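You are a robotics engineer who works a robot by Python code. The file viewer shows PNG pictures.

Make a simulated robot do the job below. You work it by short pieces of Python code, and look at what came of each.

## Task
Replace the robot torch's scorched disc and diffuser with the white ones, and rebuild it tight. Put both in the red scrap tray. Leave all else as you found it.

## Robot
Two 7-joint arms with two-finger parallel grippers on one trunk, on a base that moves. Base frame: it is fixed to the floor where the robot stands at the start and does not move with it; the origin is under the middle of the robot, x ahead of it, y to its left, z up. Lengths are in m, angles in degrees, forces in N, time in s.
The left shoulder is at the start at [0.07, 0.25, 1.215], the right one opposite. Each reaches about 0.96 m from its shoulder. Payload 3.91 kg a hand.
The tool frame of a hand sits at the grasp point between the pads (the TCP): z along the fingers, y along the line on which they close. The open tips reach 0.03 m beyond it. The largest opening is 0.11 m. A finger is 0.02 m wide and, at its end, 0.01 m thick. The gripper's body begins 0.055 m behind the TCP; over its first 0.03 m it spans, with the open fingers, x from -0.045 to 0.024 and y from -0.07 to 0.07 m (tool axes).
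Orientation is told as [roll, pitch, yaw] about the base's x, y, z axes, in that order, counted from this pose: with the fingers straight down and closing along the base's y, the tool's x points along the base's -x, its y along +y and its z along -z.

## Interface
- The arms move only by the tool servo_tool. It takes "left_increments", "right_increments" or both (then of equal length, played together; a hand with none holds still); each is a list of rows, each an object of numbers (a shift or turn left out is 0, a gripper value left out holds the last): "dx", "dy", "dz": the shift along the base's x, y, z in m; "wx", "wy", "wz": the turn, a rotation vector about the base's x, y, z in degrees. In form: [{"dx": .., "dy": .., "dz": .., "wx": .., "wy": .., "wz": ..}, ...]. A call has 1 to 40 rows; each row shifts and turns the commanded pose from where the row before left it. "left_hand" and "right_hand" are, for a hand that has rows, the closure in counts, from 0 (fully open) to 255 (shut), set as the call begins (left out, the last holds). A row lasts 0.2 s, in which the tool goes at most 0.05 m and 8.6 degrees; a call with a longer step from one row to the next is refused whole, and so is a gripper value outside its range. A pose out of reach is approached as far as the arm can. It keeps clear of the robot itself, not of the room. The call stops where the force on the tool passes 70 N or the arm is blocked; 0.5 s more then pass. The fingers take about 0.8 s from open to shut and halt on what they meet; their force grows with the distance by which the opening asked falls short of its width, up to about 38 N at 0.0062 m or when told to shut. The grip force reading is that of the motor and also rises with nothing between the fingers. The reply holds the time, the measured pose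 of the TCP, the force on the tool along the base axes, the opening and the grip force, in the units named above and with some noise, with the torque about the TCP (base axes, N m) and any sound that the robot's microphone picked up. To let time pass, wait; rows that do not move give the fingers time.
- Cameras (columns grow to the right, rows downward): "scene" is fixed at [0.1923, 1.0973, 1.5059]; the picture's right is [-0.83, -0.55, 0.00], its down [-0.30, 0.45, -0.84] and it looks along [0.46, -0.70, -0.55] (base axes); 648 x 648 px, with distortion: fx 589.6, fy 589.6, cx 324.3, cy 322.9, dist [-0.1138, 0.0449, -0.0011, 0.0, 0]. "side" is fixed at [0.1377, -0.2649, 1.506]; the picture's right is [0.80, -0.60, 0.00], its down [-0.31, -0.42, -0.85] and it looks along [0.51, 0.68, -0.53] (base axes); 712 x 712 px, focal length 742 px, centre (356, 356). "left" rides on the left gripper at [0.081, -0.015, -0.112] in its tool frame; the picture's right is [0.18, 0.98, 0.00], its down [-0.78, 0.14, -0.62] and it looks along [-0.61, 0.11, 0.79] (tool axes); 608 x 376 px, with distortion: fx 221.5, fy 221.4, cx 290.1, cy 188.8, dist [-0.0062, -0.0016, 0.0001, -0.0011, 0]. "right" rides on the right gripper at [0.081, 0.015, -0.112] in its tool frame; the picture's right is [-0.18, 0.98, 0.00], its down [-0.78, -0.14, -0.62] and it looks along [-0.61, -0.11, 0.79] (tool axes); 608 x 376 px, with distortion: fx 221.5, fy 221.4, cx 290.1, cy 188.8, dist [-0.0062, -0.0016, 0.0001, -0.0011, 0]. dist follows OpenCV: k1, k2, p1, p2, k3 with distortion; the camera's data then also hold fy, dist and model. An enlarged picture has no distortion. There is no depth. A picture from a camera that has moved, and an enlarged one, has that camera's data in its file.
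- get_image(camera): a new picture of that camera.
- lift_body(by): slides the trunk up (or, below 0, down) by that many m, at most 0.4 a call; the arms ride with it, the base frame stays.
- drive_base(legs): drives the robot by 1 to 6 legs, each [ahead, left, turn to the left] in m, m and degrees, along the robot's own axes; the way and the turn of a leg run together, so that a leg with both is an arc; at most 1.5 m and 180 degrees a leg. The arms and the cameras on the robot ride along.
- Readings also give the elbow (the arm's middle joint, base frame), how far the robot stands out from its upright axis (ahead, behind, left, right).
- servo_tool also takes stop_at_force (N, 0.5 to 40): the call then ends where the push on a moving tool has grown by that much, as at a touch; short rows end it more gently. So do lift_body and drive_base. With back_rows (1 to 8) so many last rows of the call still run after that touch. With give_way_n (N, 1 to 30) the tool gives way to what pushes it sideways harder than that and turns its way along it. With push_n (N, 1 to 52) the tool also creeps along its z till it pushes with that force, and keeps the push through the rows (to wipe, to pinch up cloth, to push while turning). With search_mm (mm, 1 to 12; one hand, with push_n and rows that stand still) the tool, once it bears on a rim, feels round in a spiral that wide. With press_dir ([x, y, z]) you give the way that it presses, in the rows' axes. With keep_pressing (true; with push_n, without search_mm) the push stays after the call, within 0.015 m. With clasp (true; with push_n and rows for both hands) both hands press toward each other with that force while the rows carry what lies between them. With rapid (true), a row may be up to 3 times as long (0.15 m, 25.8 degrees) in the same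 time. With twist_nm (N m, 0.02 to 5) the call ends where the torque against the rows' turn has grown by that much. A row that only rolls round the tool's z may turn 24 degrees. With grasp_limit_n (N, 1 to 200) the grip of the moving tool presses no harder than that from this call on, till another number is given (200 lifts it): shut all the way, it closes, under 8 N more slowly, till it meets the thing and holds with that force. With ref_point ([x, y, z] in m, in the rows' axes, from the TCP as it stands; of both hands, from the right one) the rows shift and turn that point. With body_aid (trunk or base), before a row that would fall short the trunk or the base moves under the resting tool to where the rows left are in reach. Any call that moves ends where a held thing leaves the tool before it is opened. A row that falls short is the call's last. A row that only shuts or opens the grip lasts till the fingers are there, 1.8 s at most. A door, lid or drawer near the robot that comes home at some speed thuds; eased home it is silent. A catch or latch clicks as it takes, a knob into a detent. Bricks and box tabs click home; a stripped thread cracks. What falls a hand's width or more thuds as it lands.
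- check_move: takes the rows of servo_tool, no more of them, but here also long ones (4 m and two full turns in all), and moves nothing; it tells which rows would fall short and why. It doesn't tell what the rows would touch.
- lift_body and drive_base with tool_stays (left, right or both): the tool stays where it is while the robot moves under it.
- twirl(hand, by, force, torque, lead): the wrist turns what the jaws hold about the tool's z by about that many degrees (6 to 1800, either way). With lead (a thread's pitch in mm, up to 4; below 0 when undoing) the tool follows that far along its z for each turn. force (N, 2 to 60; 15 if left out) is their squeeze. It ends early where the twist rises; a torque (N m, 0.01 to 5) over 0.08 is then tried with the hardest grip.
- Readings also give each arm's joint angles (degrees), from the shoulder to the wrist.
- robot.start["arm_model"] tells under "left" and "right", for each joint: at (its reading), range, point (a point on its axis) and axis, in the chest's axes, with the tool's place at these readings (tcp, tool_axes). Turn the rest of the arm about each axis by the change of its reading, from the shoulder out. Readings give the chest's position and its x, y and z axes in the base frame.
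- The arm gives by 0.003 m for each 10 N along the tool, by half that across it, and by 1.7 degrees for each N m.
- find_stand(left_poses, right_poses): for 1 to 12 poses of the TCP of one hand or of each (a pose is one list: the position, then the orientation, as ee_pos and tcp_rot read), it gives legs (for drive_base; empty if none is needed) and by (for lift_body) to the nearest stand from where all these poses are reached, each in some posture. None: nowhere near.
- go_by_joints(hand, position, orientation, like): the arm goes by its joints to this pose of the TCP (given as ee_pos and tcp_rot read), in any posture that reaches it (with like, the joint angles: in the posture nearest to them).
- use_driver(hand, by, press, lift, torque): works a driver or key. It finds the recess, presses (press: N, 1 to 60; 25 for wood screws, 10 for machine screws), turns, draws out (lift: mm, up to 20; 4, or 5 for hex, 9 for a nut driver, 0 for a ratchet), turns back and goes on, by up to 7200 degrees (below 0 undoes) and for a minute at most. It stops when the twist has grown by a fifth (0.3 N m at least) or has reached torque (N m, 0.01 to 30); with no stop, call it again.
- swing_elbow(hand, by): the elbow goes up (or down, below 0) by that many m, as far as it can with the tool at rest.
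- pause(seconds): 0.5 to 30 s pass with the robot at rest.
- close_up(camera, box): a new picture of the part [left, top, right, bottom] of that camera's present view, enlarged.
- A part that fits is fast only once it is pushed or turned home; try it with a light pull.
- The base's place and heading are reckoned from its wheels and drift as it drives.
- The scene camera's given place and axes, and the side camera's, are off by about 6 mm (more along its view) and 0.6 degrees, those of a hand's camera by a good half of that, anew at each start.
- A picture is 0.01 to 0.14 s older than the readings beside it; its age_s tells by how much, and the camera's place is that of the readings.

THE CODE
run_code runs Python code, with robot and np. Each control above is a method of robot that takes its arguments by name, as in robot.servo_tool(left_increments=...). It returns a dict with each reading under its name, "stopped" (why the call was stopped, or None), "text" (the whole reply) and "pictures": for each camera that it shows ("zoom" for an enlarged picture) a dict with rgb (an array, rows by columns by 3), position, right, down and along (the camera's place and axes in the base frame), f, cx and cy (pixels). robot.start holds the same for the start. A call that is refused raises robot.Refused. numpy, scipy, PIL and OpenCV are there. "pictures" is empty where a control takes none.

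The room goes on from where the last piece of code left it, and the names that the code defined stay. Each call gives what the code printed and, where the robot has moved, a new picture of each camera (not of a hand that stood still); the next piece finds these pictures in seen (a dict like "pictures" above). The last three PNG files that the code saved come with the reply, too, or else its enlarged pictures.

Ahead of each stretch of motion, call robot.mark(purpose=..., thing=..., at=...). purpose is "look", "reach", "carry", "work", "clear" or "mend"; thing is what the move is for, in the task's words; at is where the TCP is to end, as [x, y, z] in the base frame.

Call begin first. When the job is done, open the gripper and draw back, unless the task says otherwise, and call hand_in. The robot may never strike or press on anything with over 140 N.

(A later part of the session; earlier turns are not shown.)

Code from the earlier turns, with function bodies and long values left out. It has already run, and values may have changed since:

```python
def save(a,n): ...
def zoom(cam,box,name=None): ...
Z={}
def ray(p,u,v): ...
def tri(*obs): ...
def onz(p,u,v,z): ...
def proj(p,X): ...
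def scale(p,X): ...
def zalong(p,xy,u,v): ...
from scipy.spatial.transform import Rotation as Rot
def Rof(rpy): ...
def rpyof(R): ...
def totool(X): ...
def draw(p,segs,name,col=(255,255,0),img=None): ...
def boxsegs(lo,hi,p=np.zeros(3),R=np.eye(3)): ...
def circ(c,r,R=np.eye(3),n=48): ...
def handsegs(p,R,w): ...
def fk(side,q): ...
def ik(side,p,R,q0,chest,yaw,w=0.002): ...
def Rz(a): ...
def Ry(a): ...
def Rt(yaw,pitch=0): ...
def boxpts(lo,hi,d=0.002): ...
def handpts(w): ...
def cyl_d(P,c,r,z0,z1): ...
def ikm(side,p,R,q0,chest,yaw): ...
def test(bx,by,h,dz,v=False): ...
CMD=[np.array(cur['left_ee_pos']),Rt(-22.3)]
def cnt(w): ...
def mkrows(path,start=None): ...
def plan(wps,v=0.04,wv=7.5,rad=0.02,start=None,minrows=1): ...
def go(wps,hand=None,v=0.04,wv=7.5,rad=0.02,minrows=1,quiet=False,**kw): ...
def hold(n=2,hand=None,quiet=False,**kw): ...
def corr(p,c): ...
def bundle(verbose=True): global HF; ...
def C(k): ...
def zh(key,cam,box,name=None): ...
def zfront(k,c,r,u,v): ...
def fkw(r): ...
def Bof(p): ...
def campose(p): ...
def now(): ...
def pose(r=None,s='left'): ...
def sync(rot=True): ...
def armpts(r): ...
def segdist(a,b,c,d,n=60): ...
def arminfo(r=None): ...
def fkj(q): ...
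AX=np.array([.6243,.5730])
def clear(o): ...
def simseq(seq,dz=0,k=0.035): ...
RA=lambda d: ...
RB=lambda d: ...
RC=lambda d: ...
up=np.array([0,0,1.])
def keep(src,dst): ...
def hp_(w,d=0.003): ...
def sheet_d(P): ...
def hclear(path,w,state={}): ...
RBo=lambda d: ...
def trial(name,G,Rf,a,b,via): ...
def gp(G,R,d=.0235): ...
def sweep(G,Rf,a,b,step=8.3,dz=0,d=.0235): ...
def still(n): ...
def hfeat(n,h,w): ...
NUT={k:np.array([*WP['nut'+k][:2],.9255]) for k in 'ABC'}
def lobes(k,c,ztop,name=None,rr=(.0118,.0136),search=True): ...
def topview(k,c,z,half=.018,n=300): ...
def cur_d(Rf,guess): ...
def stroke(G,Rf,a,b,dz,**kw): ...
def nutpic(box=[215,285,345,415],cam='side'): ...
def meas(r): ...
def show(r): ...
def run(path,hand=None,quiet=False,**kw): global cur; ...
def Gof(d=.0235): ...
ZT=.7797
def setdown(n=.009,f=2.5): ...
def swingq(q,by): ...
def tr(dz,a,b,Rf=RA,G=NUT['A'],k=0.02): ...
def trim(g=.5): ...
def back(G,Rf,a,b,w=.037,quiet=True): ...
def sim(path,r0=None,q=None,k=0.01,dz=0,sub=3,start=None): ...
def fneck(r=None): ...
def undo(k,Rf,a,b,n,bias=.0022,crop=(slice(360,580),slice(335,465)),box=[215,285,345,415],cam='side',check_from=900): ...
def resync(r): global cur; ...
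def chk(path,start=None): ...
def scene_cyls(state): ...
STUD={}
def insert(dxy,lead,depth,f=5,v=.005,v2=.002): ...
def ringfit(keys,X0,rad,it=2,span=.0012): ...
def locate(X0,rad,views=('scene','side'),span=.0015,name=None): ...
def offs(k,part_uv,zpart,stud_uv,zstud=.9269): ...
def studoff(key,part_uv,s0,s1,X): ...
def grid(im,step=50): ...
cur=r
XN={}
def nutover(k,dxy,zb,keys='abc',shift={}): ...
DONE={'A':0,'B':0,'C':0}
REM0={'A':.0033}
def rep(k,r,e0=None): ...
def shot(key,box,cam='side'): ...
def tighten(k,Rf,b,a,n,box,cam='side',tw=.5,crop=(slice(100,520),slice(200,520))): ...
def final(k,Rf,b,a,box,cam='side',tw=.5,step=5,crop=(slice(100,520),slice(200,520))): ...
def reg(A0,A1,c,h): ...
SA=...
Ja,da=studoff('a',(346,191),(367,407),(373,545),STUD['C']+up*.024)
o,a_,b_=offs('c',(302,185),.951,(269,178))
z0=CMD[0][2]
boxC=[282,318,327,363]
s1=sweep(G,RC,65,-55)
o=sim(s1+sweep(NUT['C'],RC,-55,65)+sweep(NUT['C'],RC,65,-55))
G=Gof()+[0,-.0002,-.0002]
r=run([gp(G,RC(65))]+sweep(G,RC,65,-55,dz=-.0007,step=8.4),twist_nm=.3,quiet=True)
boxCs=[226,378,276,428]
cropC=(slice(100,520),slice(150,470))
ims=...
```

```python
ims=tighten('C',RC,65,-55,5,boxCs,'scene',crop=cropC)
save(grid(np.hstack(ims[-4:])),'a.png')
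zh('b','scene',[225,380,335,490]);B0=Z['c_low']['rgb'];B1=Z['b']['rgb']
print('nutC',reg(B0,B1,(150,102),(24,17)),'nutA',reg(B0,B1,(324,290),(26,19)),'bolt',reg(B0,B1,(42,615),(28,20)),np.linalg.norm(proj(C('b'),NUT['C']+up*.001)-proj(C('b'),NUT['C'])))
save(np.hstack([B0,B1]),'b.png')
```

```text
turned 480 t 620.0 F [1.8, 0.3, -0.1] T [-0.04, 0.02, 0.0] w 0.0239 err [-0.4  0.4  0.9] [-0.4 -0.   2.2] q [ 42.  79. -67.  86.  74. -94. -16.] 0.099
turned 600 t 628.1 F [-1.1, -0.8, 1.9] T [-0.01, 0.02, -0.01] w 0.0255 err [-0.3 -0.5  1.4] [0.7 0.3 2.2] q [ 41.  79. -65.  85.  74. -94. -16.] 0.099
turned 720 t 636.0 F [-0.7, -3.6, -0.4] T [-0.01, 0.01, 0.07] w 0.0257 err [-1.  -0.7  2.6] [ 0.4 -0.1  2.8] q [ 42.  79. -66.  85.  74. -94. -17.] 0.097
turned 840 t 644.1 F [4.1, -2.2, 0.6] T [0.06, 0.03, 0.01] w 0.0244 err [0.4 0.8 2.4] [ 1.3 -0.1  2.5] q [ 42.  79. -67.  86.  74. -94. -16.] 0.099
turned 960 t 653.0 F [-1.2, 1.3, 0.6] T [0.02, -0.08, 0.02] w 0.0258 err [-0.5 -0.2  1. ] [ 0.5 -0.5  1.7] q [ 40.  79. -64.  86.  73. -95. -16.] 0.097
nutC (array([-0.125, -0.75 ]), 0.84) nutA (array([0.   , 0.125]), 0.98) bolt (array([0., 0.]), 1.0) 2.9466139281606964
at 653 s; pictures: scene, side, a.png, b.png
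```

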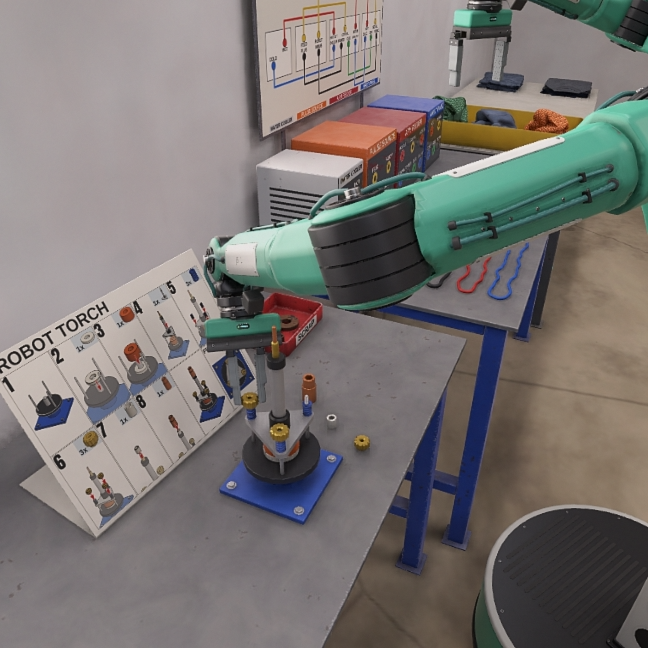

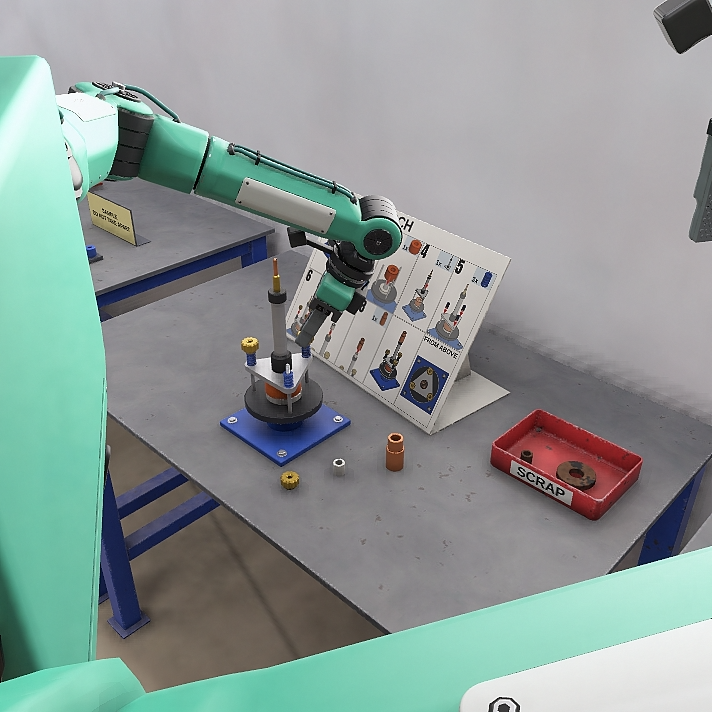

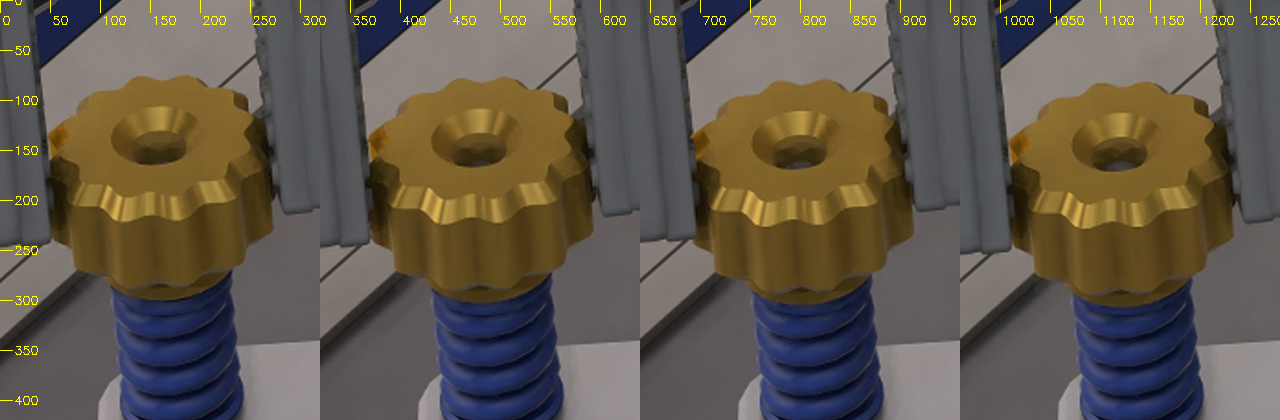

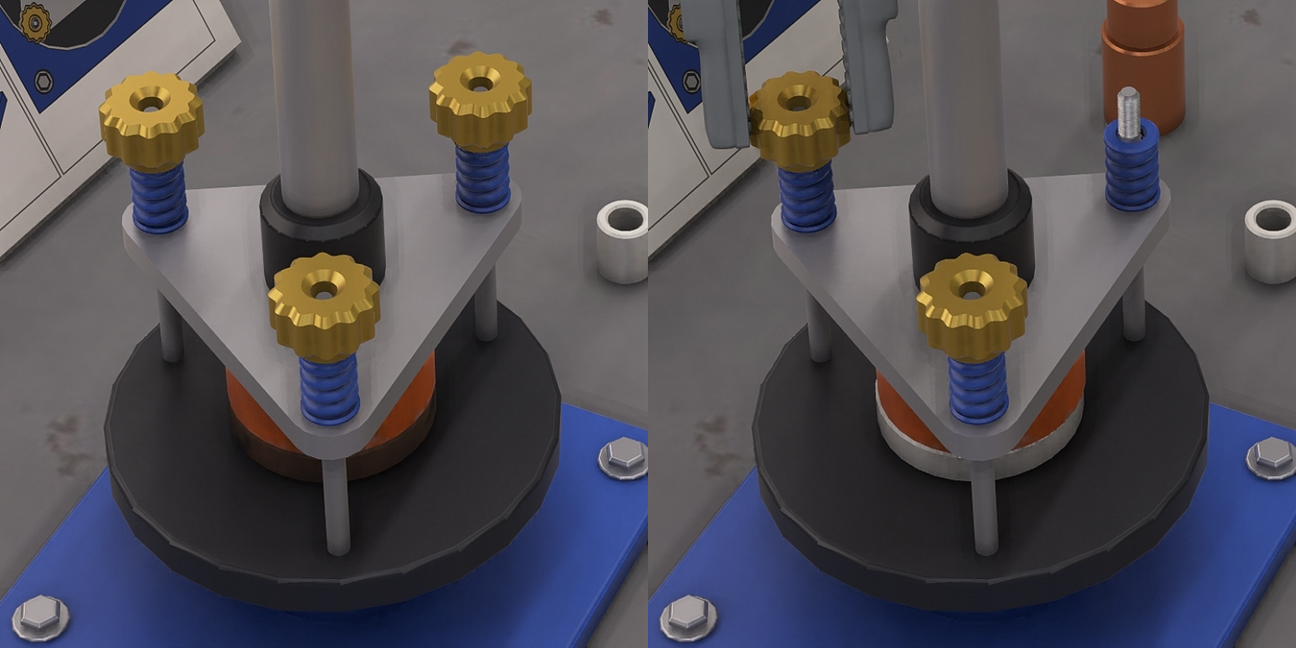

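```python
trim(.4)
im=final('C',RC,65,-55,boxCs,'scene',tw=.45,step=6,crop=cropC)
zh('b','scene',[225,380,335,490]);B1=Z['b']['rgb']
print('nutC',reg(B0,B1,(150,102),(24,17)),'cornerB',reg(B0,B1,(512,200),(14,25)))
save(np.hstack([B0,B1]),'b.png')
```

```text
t 662.4 pos [0.6818 0.572  0.9476] rpy [  0.1  29.9 -45.9] err [ 0.4 -0.8  2.1] [ 0.  -0.1 -0. ] F [3.8, 0.9, 0.8] T [0.01, -0.02, 0.08] w 0.0258 g 38.0
turned 1080 t 662.4 F [3.8, 0.9, 0.8] T [0.01, -0.02, 0.08] w 0.0258 err [1.  1.2 1.8] [ 0.4 -0.8  2.1] q [ 39.  79. -63.  85.  74. -95. -16.] 0.096
nutC (array([-0.125,  0.25 ]), 0.85) cornerB (array([ 1.375, -1.125]), 0.95)
at 662 s; pictures: scene, side, b.png
```

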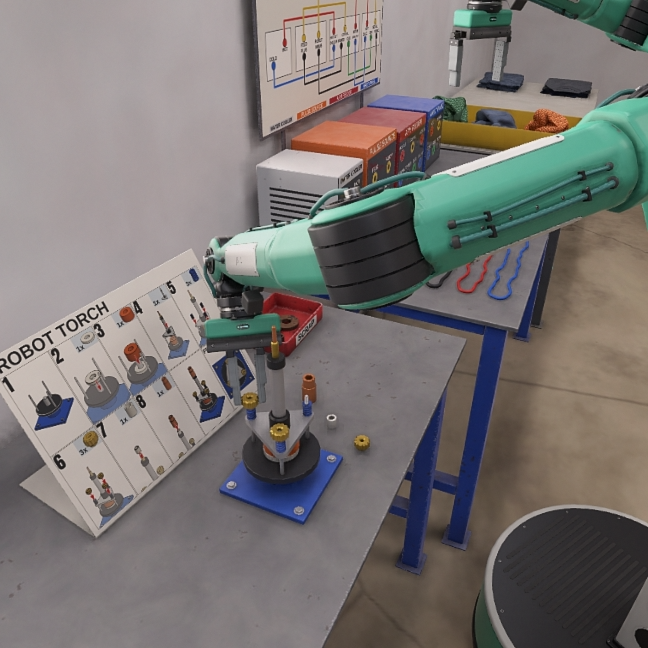

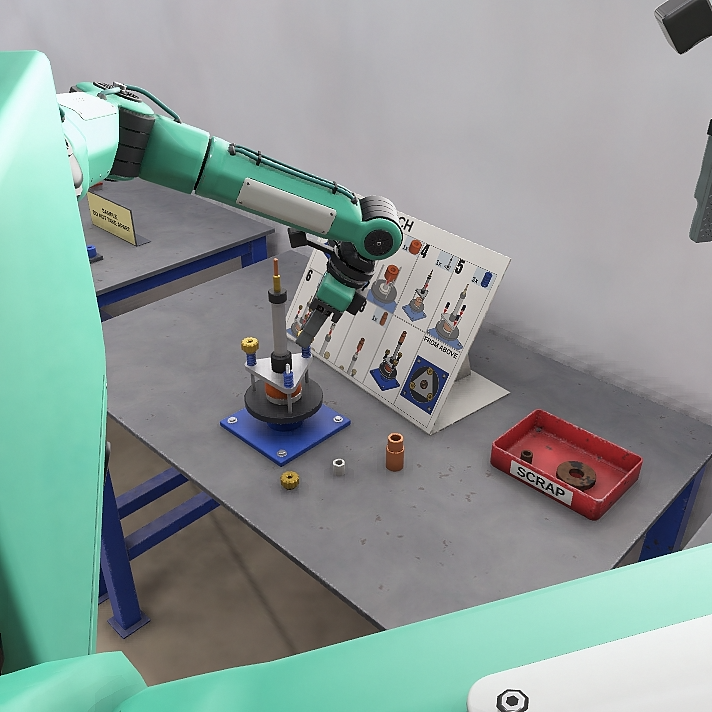

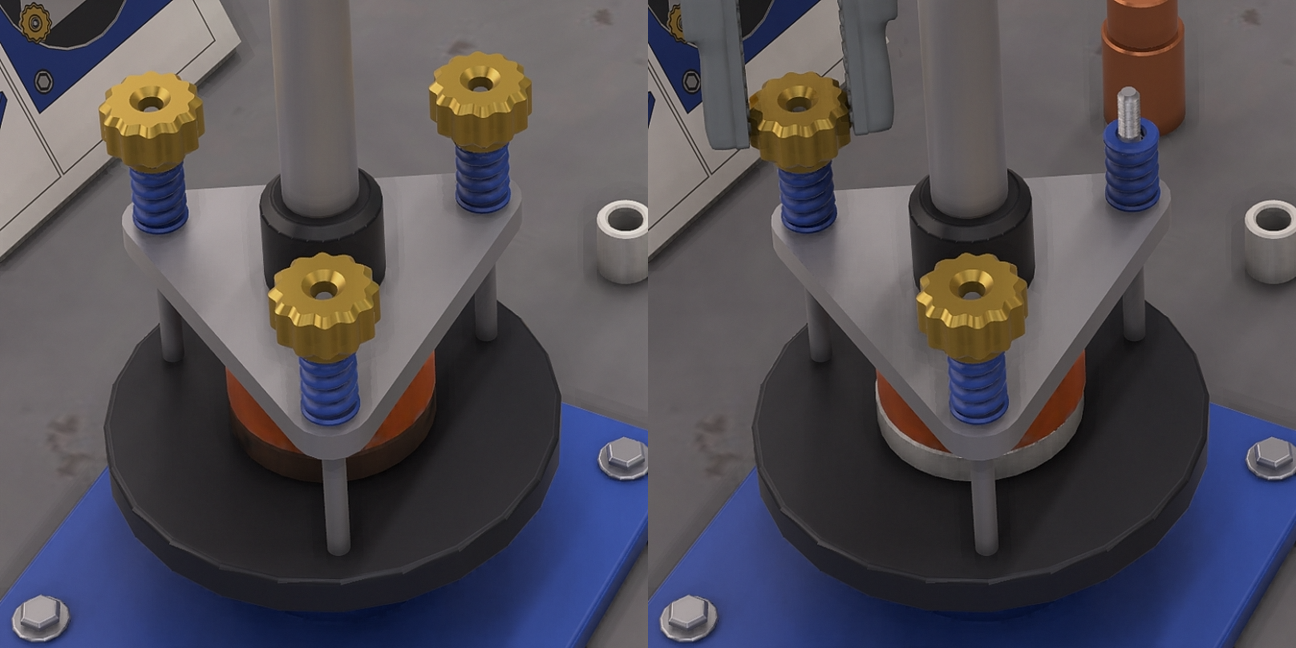

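```python
GB=np.array([XN['B'][0],XN['B'][1],ZT+.0148])
SB={'skip':'B','studs':True,'extra':[('noz',(0.701,0.389),.0135,.78,.834),('dif',(0.625,0.427),.009,.78,.80),('sprB',STUD['B'],.0075,.89,.913),('plate',AX,.062,.88,.89)]}
G=Gof();Rg=RB(60)
wps=[gp(G+[.012,-.014,.026],RC(-55)),gp([.655,.49,.95],RC(-58)),gp([.570,.448,.88],Rg),gp(GB+up*.03,Rg),gp(GB,Rg)]
p1=plan(wps,v=.035,wv=7);o=sim(p1);print(len(p1),hclear(p1[1:],.039,SB),clear(o));chk(p1)
assert hclear(p1[1:],.039,SB)[0]>.004 and clear(o)[0][0]>.015
robot.mark(purpose='clear',thing='rear nut',at=list(wps[0][0]))
hold(2,hand=cnt(.039),quiet=True);print(cur['left_gripper_width'])
robot.mark(purpose='reach',thing='front-right nut',at=list(gp(GB,Rg)[0]))
r=run(plan(wps,v=.035,wv=7));arminfo()
zh('b','scene',[327,405,397,475]);zh('c','left',[240,110,360,210])
for k in 'bc': save(Z[k]['rgb'],k+'.png')
```

```text
11 (0.0187, 'fing', 'nutC', 0.0) ((np.float64(0.043), 'fore', 'neck', 0), 'margin 13', 'err 0.0', 'end q', array([ 27,  68, -68,  99,  63, -88,   6]), array([0.44, 0.62, 1.19]))
every row is in reach
0.0391
t 666.4 pos [0.5593 0.4345 0.8172] rpy [ -0.   29.9 -51.2] err [ 1.4 -1.5  2.4] [-0.1 -0.  -0.2] F [0.8, 0.0, 0.4] T [0.01, -0.02, 0.01] w 0.0391 g 0.0
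q [31.1, 69.1, -73.0, 100.8, 64.5, -86.5, 7.3] elbow [0.4456, 0.6191, 1.1952] chest z 1.3284 forearm-neck 0.128
at 666 s; pictures: scene, left, side, b.png, c.png
```

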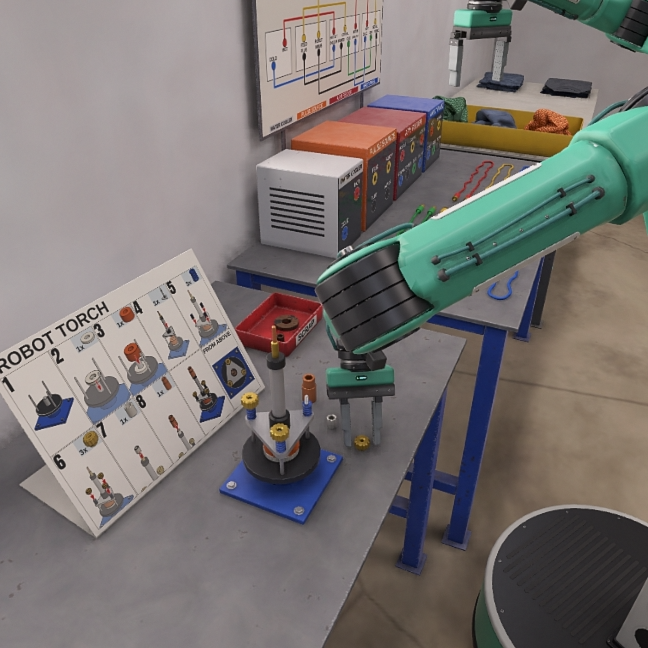

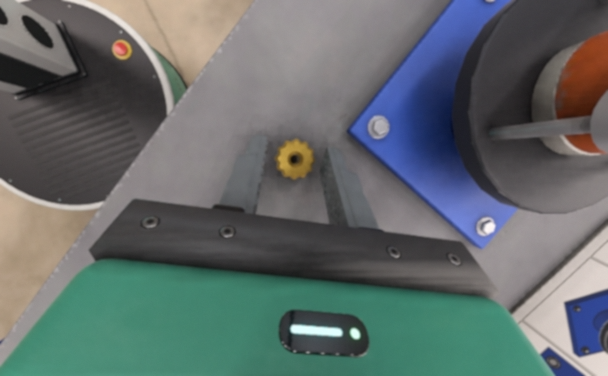

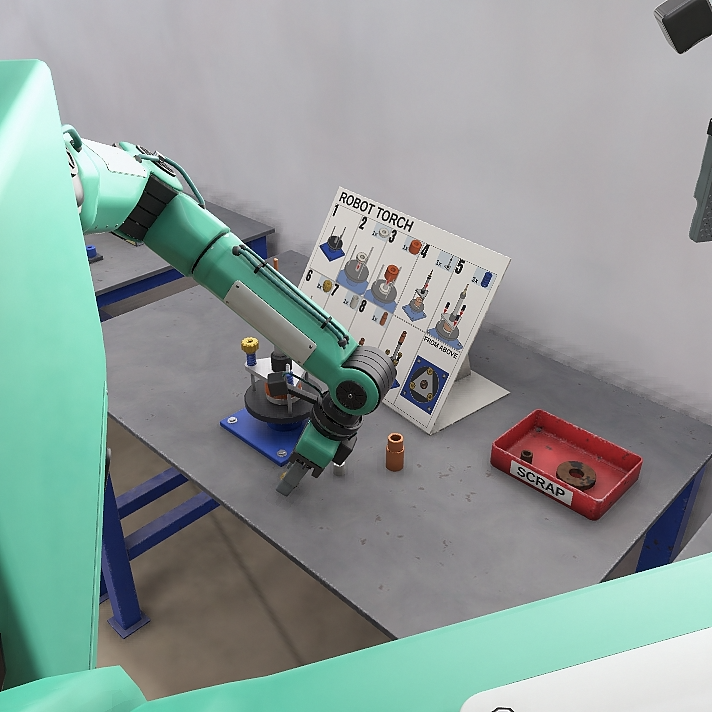

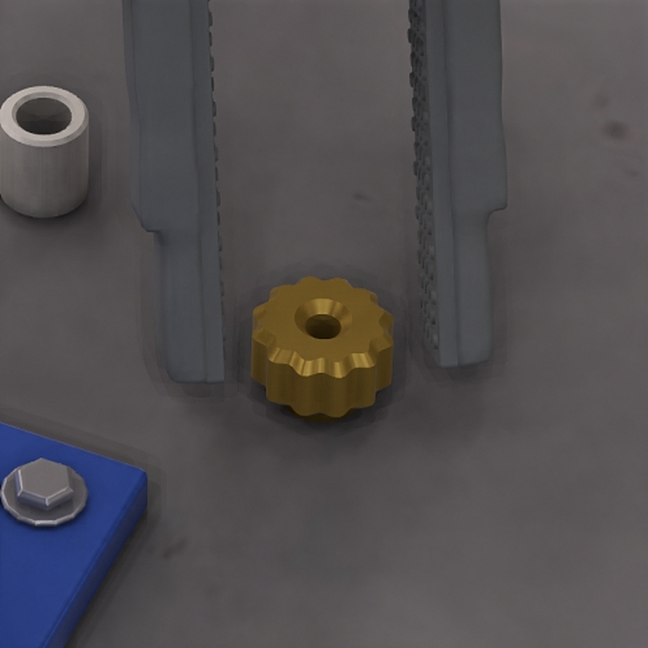

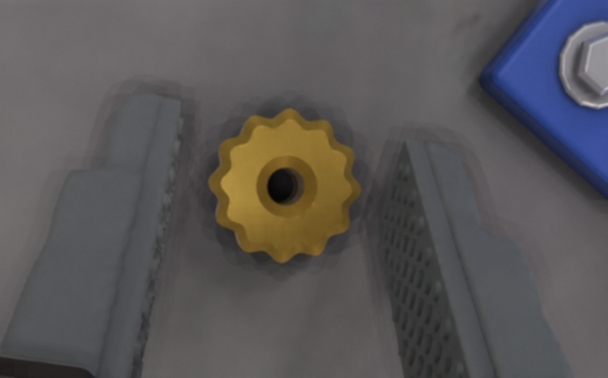

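```python
CMD[0]=CMD[0]+np.array([.0008,-.0008,.0021])
GB[2]=ZT+.014
r=run([gp(GB,Rg)]*4,hand=255)
if r['left_finger_force']<30: r=hold(2)
assert r['left_finger_force']>30 and .022<r['left_gripper_width']<.028
GHB=np.array([*STUD['B'][:2],.9269+.0135+.005])
robot.mark(purpose='carry',thing='front-right nut',at=list(gp(NUT['B']+up*.003,Rg)[0]))
p2=plan([gp(GB+up*.085+[.005,.008,0],Rg),gp([.588,.495,.96],Rg),gp(GHB+up*.014,Rg),gp(GHB,Rg)],v=.035,wv=7)
o=sim(p2);print(hclear(p2,.025,SB),clear(o));chk(p2)
r=run(p2);arminfo()
zh('a','side',[265,335,310,380]);zh('b','scene',[281,368,331,418]);zh('c','left',[266,132,326,192])
for k in 'abc': save(grid(Z[k]['rgb']),k+'.png')
```

```text
t 667.3 pos [0.5584 0.4359 0.8161] rpy [ -0.1  30.  -51.2] err [ 0.5 -0.1  2. ] [-0.1  0.1 -0.1] F [-0.5, 0.5, 4.6] T [0.06, 0.06, 0.01] w 0.0243 g 37.9
(0.0131, 'fing', 'studB', 7.0) ((np.float64(0.063), 'fore', 'neck', 7), 'margin 17', 'err 0.0', 'end q', array([ 37,  84, -64, 104,  74, -95,  -7]), array([0.42, 0.66, 1.29]))
every row is in reach
t 669.3 pos [0.6125 0.5189 0.9665] rpy [ -0.1  30.  -51.2] err [-0.9  1.6  0.7] [-0.1  0.1 -0.1] F [0.1, -0.6, -0.9] T [-0.05, 0.05, 0.0] w 0.0243 g 38.0
q [37.4, 84.2, -65.0, 104.2, 74.1, -94.4, -6.5] elbow [0.4144, 0.6604, 1.2954] chest z 1.3353 forearm-neck 0.126
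at 669 s; pictures: scene, left, side, a.png, b.png, c.png
```

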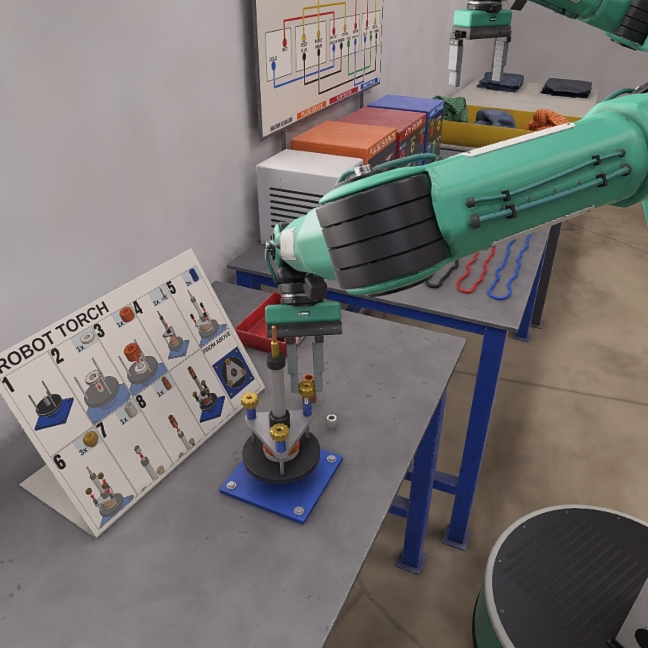

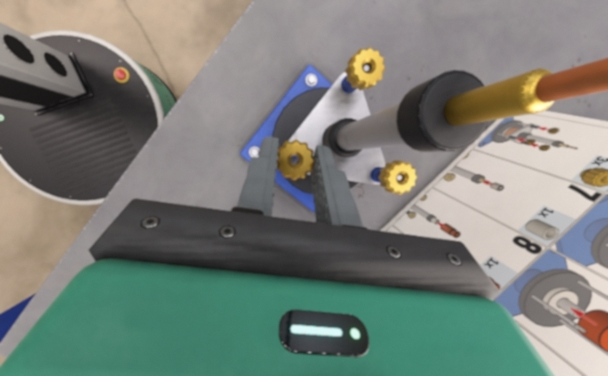

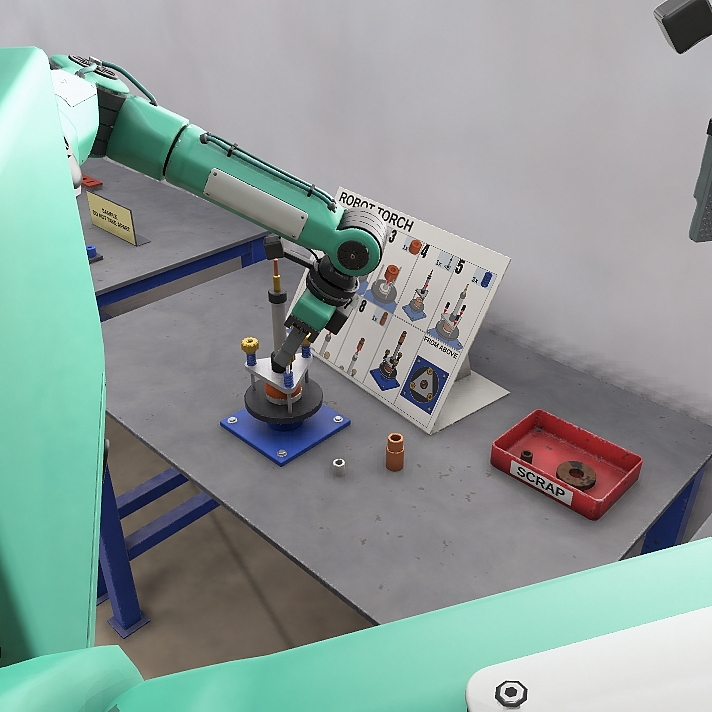

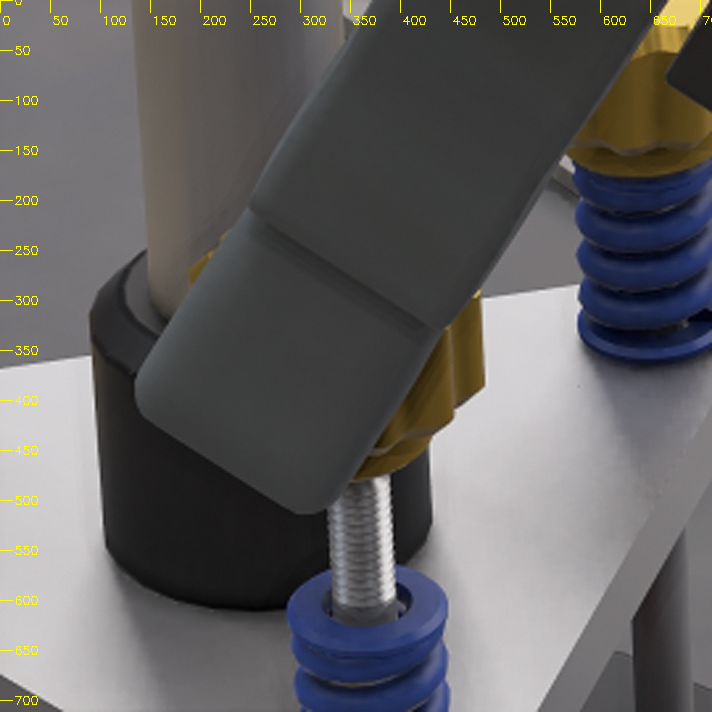

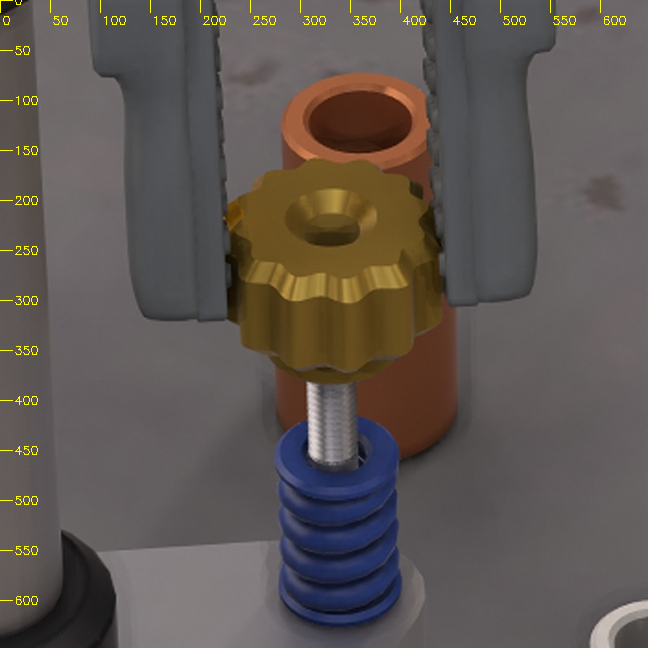

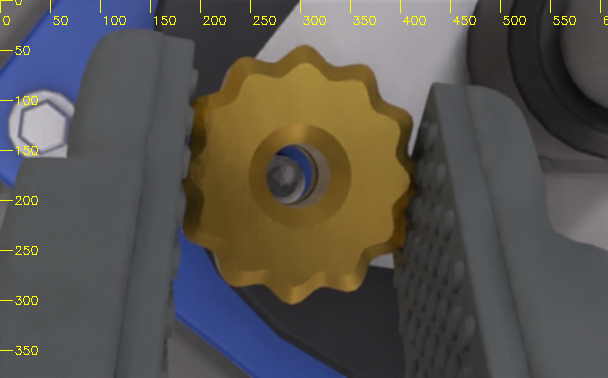

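```python
Jb,db=studoff('b',(331,217),(332,385),(334,465),STUD['B']+up*.023);print(Jb,db,db/np.linalg.norm(Jb))
print(zalong if False else '', proj(C('b'),STUD['B']),proj(C('b'),STUD['B']+up*.023))
o,a_,b_=offs('c',(301,176),.9500,(279,180));print(o,a_,b_,'scene predicts',Jb@o)
ims=nutover('B',o,.931,shift={'c':(279,180)})
for k,im in zip('abc',ims): save(im,k+'.png')
```

```text
[-6.8638 -5.0368] 3.199000468505993 0.37575178987938435
 [[331.0328 358.0089]] [[326.9169 206.0497]]
[-0.5428  0.6472] [0.6048 0.5271 0.95  ] [0.6054 0.5264 0.9269] scene predicts 0.46585190653706926
at 669 s; pictures: a.png, b.png, c.png
```

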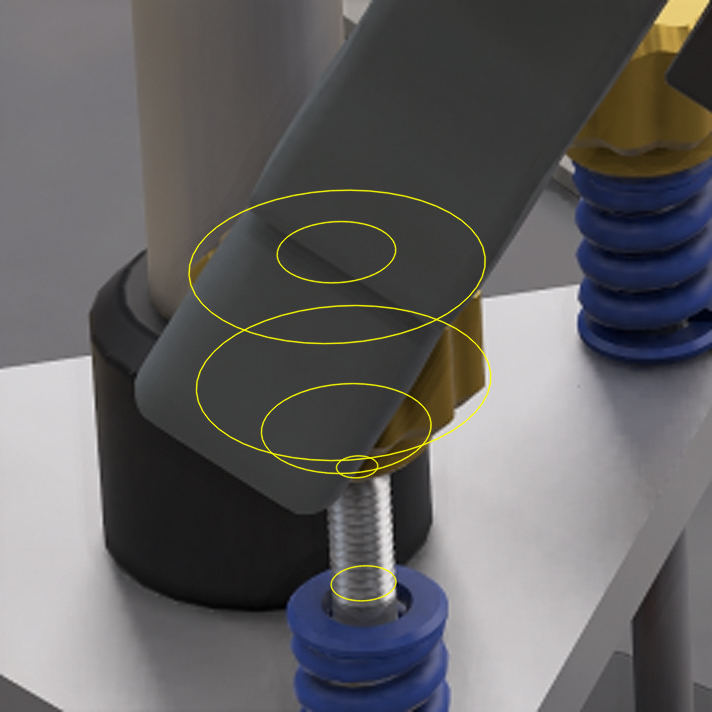

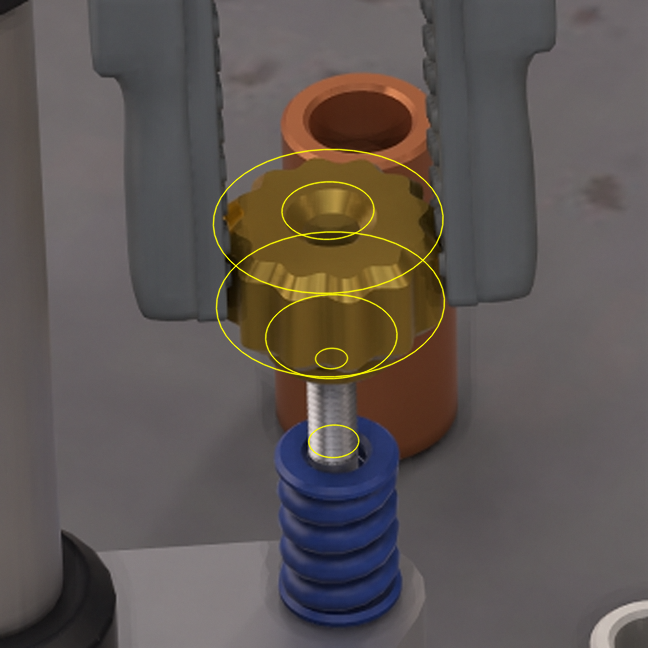

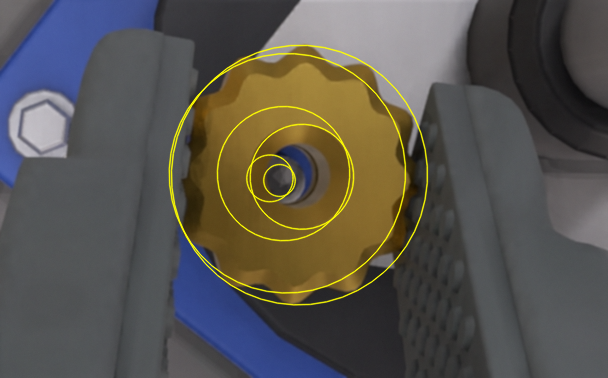

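```python
z0=CMD[0][2]
r=insert([.0008,-.0006],.003,.015,f=5,v=.004)
print(z0-CMD[0][2],Gof())
boxBs=[281,374,331,424]
zh('b','scene',boxBs);zh('c','left',[266,132,326,192])
for k in 'bc': save(grid(Z[k]['rgb']),k+'.png')
print(proj(C('b'),STUD['B']),proj(C('b'),STUD['B']+up*.0074))
G=Gof();s1=sweep(G,RB,60,-60);o=sim(s1+sweep(NUT['B'],RB,-60,60)+sweep(NUT['B'],RB,60,-60));print(hclear(s1,.037,{**SB,'extra':SB['extra'][:1]}),clear(o));chk(s1)
```

```text
t 671.7 pos [0.6143 0.5178 0.9506] rpy [ -0.2  30.  -51.1] err [ 0.1  1.1 -0. ] [-0.1  0.1 -0. ] F [-1.4, -0.4, 0.4] T [0.0, 0.06, -0.03] w 0.0243 g 38.2
    ["stopped in row 9 (left hand): the force on the tool changed by as much as was asked; the commanded pose now lies on the row's line, as far along as the tool got"]
0.015100000000000002 [0.6068 0.5258 0.9303]
[[331.0328 280.5089]] [[329.7209 232.0738]]
(0.0106, 'fing', 'neck', 14.0) ((np.float64(0.049), 'fore', 'neck', 29), 'margin 19', 'err 0.1', 'end q', array([ 15, 104, -70, 122,  15, -35, -72]), array([0.36, 0.68, 1.41]))
every row is in reach
at 672 s; pictures: scene, left, side, b.png, c.png
```

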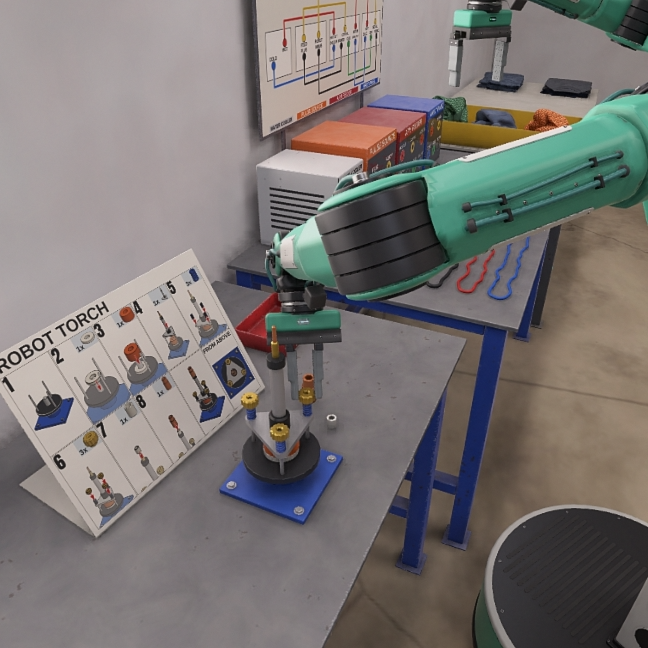

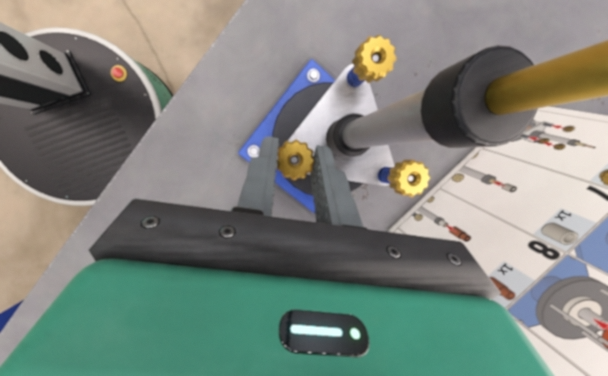

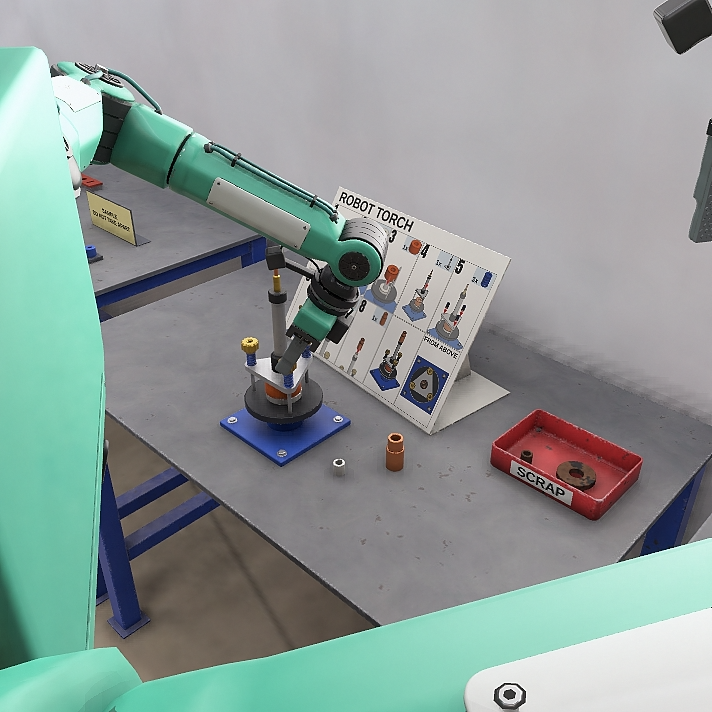

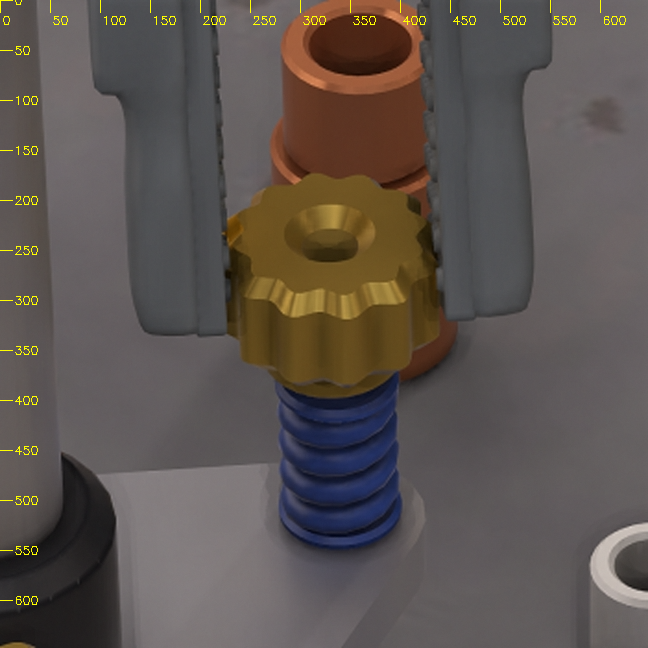

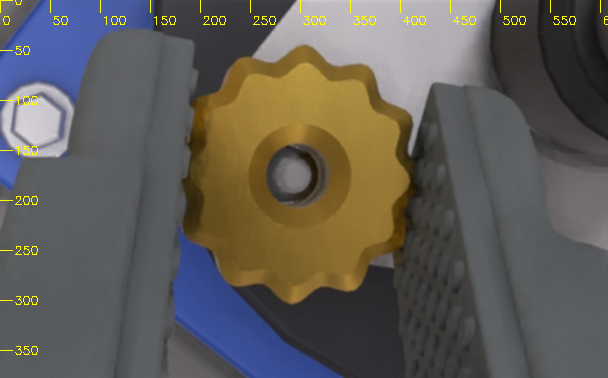

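```python
robot.mark(purpose='work',thing='front-right nut',at=list(gp(NUT['B'],RB(-60))[0]))
REM0['B']=.0031
def orbit(c,ang,dz,step=8.4):
    n=int(np.ceil(abs(ang)/step));p,R=CMD[0].copy(),CMD[1].copy();c=np.r_[c[:2],p[2]];out=[]
    for s in np.arange(1,n+1)/n:
        Q=Rot.from_rotvec([0,0,ang*s],degrees=True).as_matrix();out.append((c+Q@(p-c)+up*dz*s,Q@R))
    return out
r=run(orbit(np.array([.6062,.5258]),-120,-.0009),twist_nm=.3,quiet=True);DONE['B']+=120;rep('B',r)
boxB=[265,342,310,387];cropB=(slice(130,550),slice(190,530))
ims=[shot('nB120',boxBs,'scene')[100:520,160:500]]
trim(.3)
if not r['stopped'] and fneck()>.082: ims+=tighten('B',RB,60,-60,2,boxBs,'scene',crop=(slice(100,520),slice(160,500)))
save(grid(np.hstack(ims)),'a.png')
```

```text
turned 120 t 675.1 F [5.3, 1.7, 5.8] T [0.07, -0.18, 0.02] w 0.0243 err None [1.5 0.7 0.6] q [ 25. 104. -79. 123.  16. -36. -76.] 0.148
turned 240 t 683.8 F [7.9, -0.5, -0.2] T [-0.04, -0.08, -0.03] w 0.0255 err [-0.7 -0.2 -1.1] [ 1.6 -0.1 -1.1] q [ 24. 104. -78. 123.  16. -35. -75.] 0.147
turned 360 t 692.8 F [5.0, 0.4, 1.9] T [-0.1, -0.21, 0.02] w 0.0258 err [ 0.1  0.1 -0.9] [ 1.7 -0.6  1.1] q [ 23. 104. -77. 123.  16. -35. -75.] 0.147
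at 693 s; pictures: scene, left, side, a.png
```

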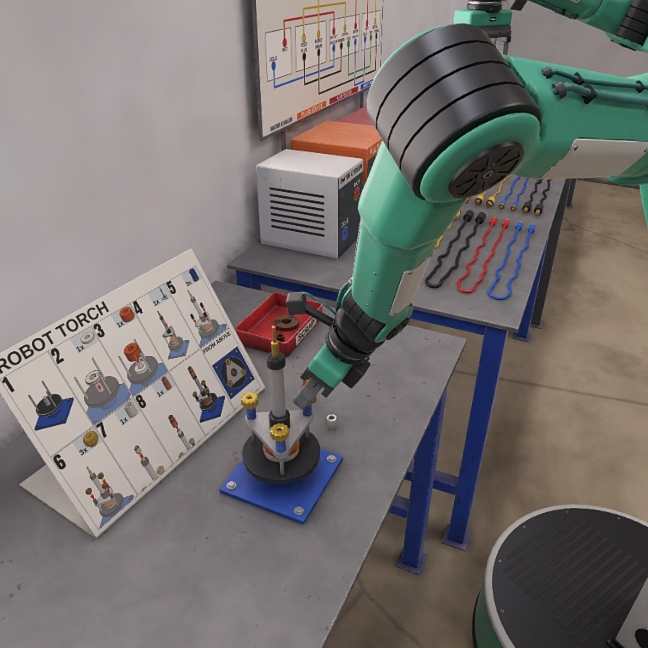

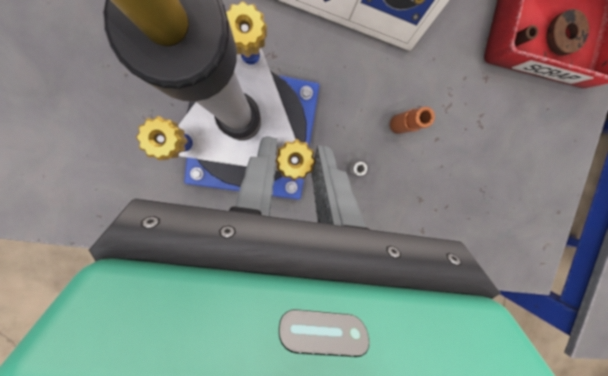

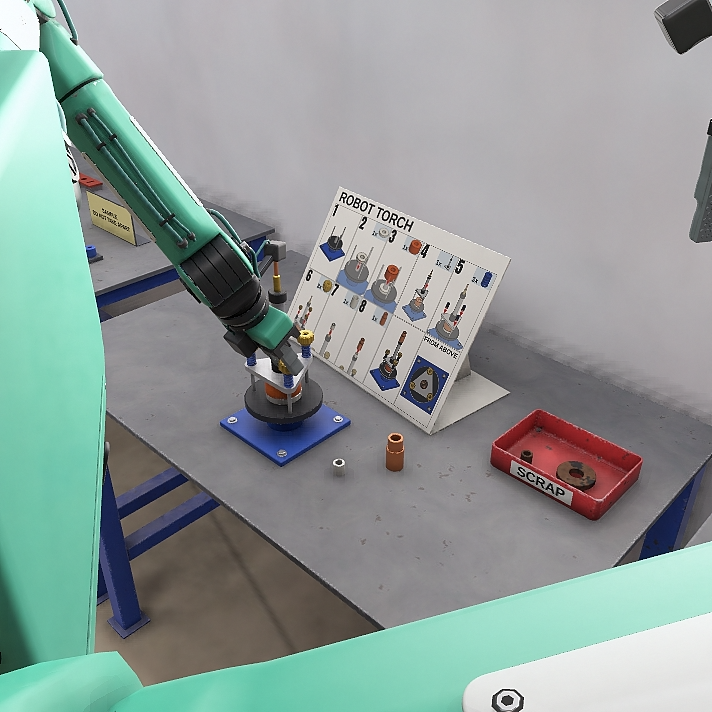

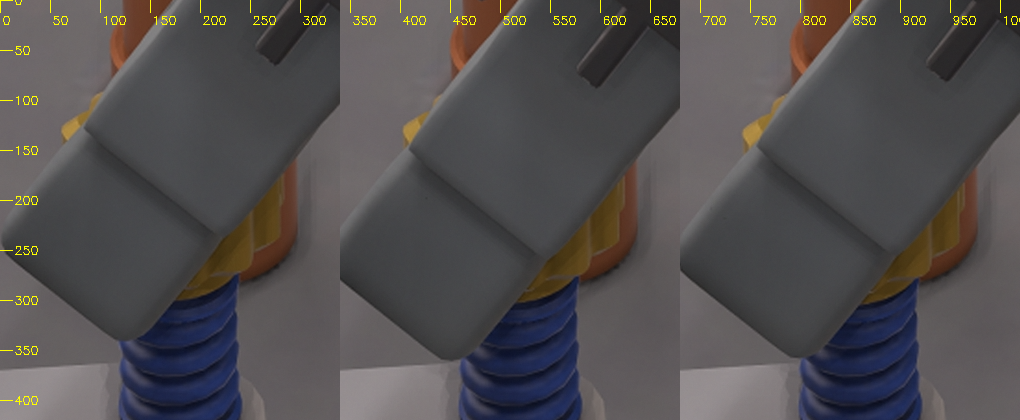

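```python
NUT['B']=NUT['B']+[.0005,0,0]
ims=tighten('B',RB,60,-60,5,boxBs,'scene',crop=(slice(100,520),slice(160,500)))
save(grid(np.hstack(ims[-4:])),'a.png')
```

```text
turned 480 t 701.3 F [5.4, -0.1, -0.2] T [0.15, -0.21, -0.02] w 0.0243 err [-0.8  0.9  1.3] [2.1 0.1 1.3] q [ 22. 104. -76. 123.  16. -35. -74.] 0.146
turned 600 t 709.9 F [3.2, -1.0, 0.5] T [-0.18, -0.15, -0.02] w 0.0251 err [1.3 0.  1.1] [0.6 0.3 2.1] q [ 20. 104. -75. 123.  16. -35. -74.] 0.147
turned 720 t 718.0 F [5.2, -0.3, 0.7] T [0.07, -0.08, 0.01] w 0.0259 err [-1.1 -0.2  1.4] [0.7 0.4 1.2] q [ 22. 104. -76. 123.  16. -35. -74.] 0.146
turned 840 t 726.9 F [2.3, 1.6, 1.8] T [0.06, -0.04, 0.02] w 0.0243 err [0.  1.6 1.5] [ 1.4 -0.8  1.8] q [ 21. 104. -75. 123.  16. -35. -75.] 0.146
turned 960 t 735.5 F [1.9, -0.5, -0.3] T [-0.15, -0.09, -0.03] w 0.0253 err [-0.3 -1.5  1.1] [ 0.4 -0.4  1.6] q [ 21. 104. -75. 123.  16. -35. -75.] 0.147
at 735 s; pictures: scene, side, a.png
```

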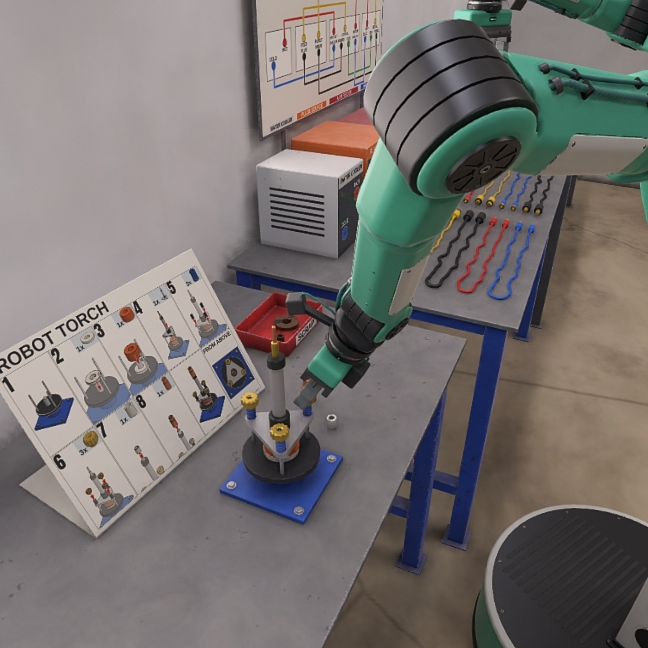

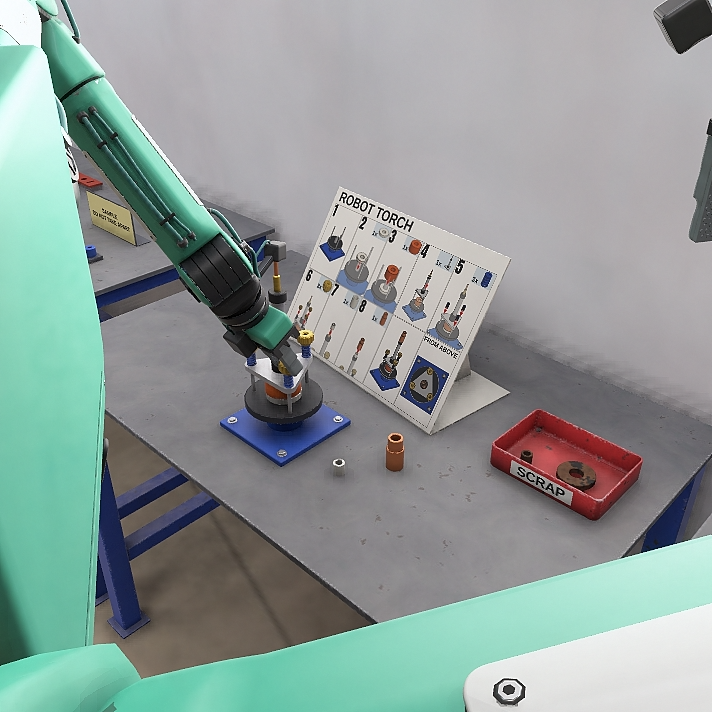

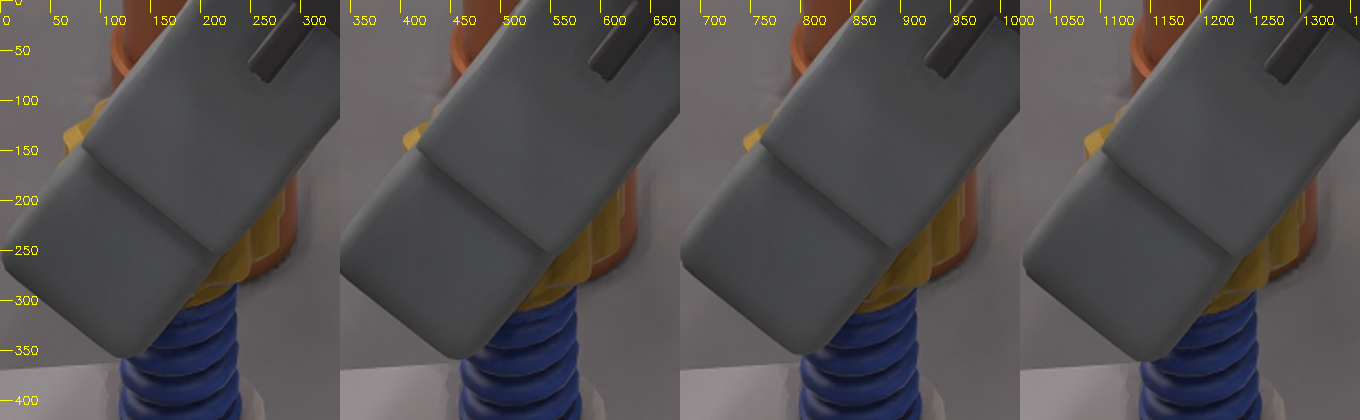

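```python
trim(.5)
im=final('B',RB,60,-60,boxBs,'scene',tw=.5,step=6,crop=(slice(100,520),slice(160,500)))
zh('b','scene',[225,380,335,490]);B1=Z['b']['rgb']
print('cornerB',reg(B0,B1,(512,215),(14,25)),'cornerC',reg(B0,B1,(130,230),(14,25)),'cornerA',reg(B0,B1,(330,445),(35,16)))
save(np.hstack([B0,B1]),'b.png');save(grid(np.hstack([ims[-1],im])),'a.png')
```

```text
t 744.7 pos [0.5956 0.5237 0.9467] rpy [   0.3   30.1 -170.8] err [ 0.7 -0.9  1.2] [-0.3 -0.1  0. ] F [5.3, -1.1, 0.1] T [0.03, -0.05, 0.1] w 0.0259 g 38.3
turned 1080 t 744.7 F [5.3, -1.1, 0.1] T [0.03, -0.05, 0.1] w 0.0259 err [ 0.2 -0.2  1.4] [ 0.7 -0.9  1.2] q [ 20. 104. -74. 123.  15. -35. -73.] 0.147
cornerB (array([ 2., -1.]), 0.9) cornerC (array([1.25, 0.  ]), 0.97) cornerA (array([2.375, 1.125]), 0.57)
at 745 s; pictures: scene, side, b.png, a.png
```

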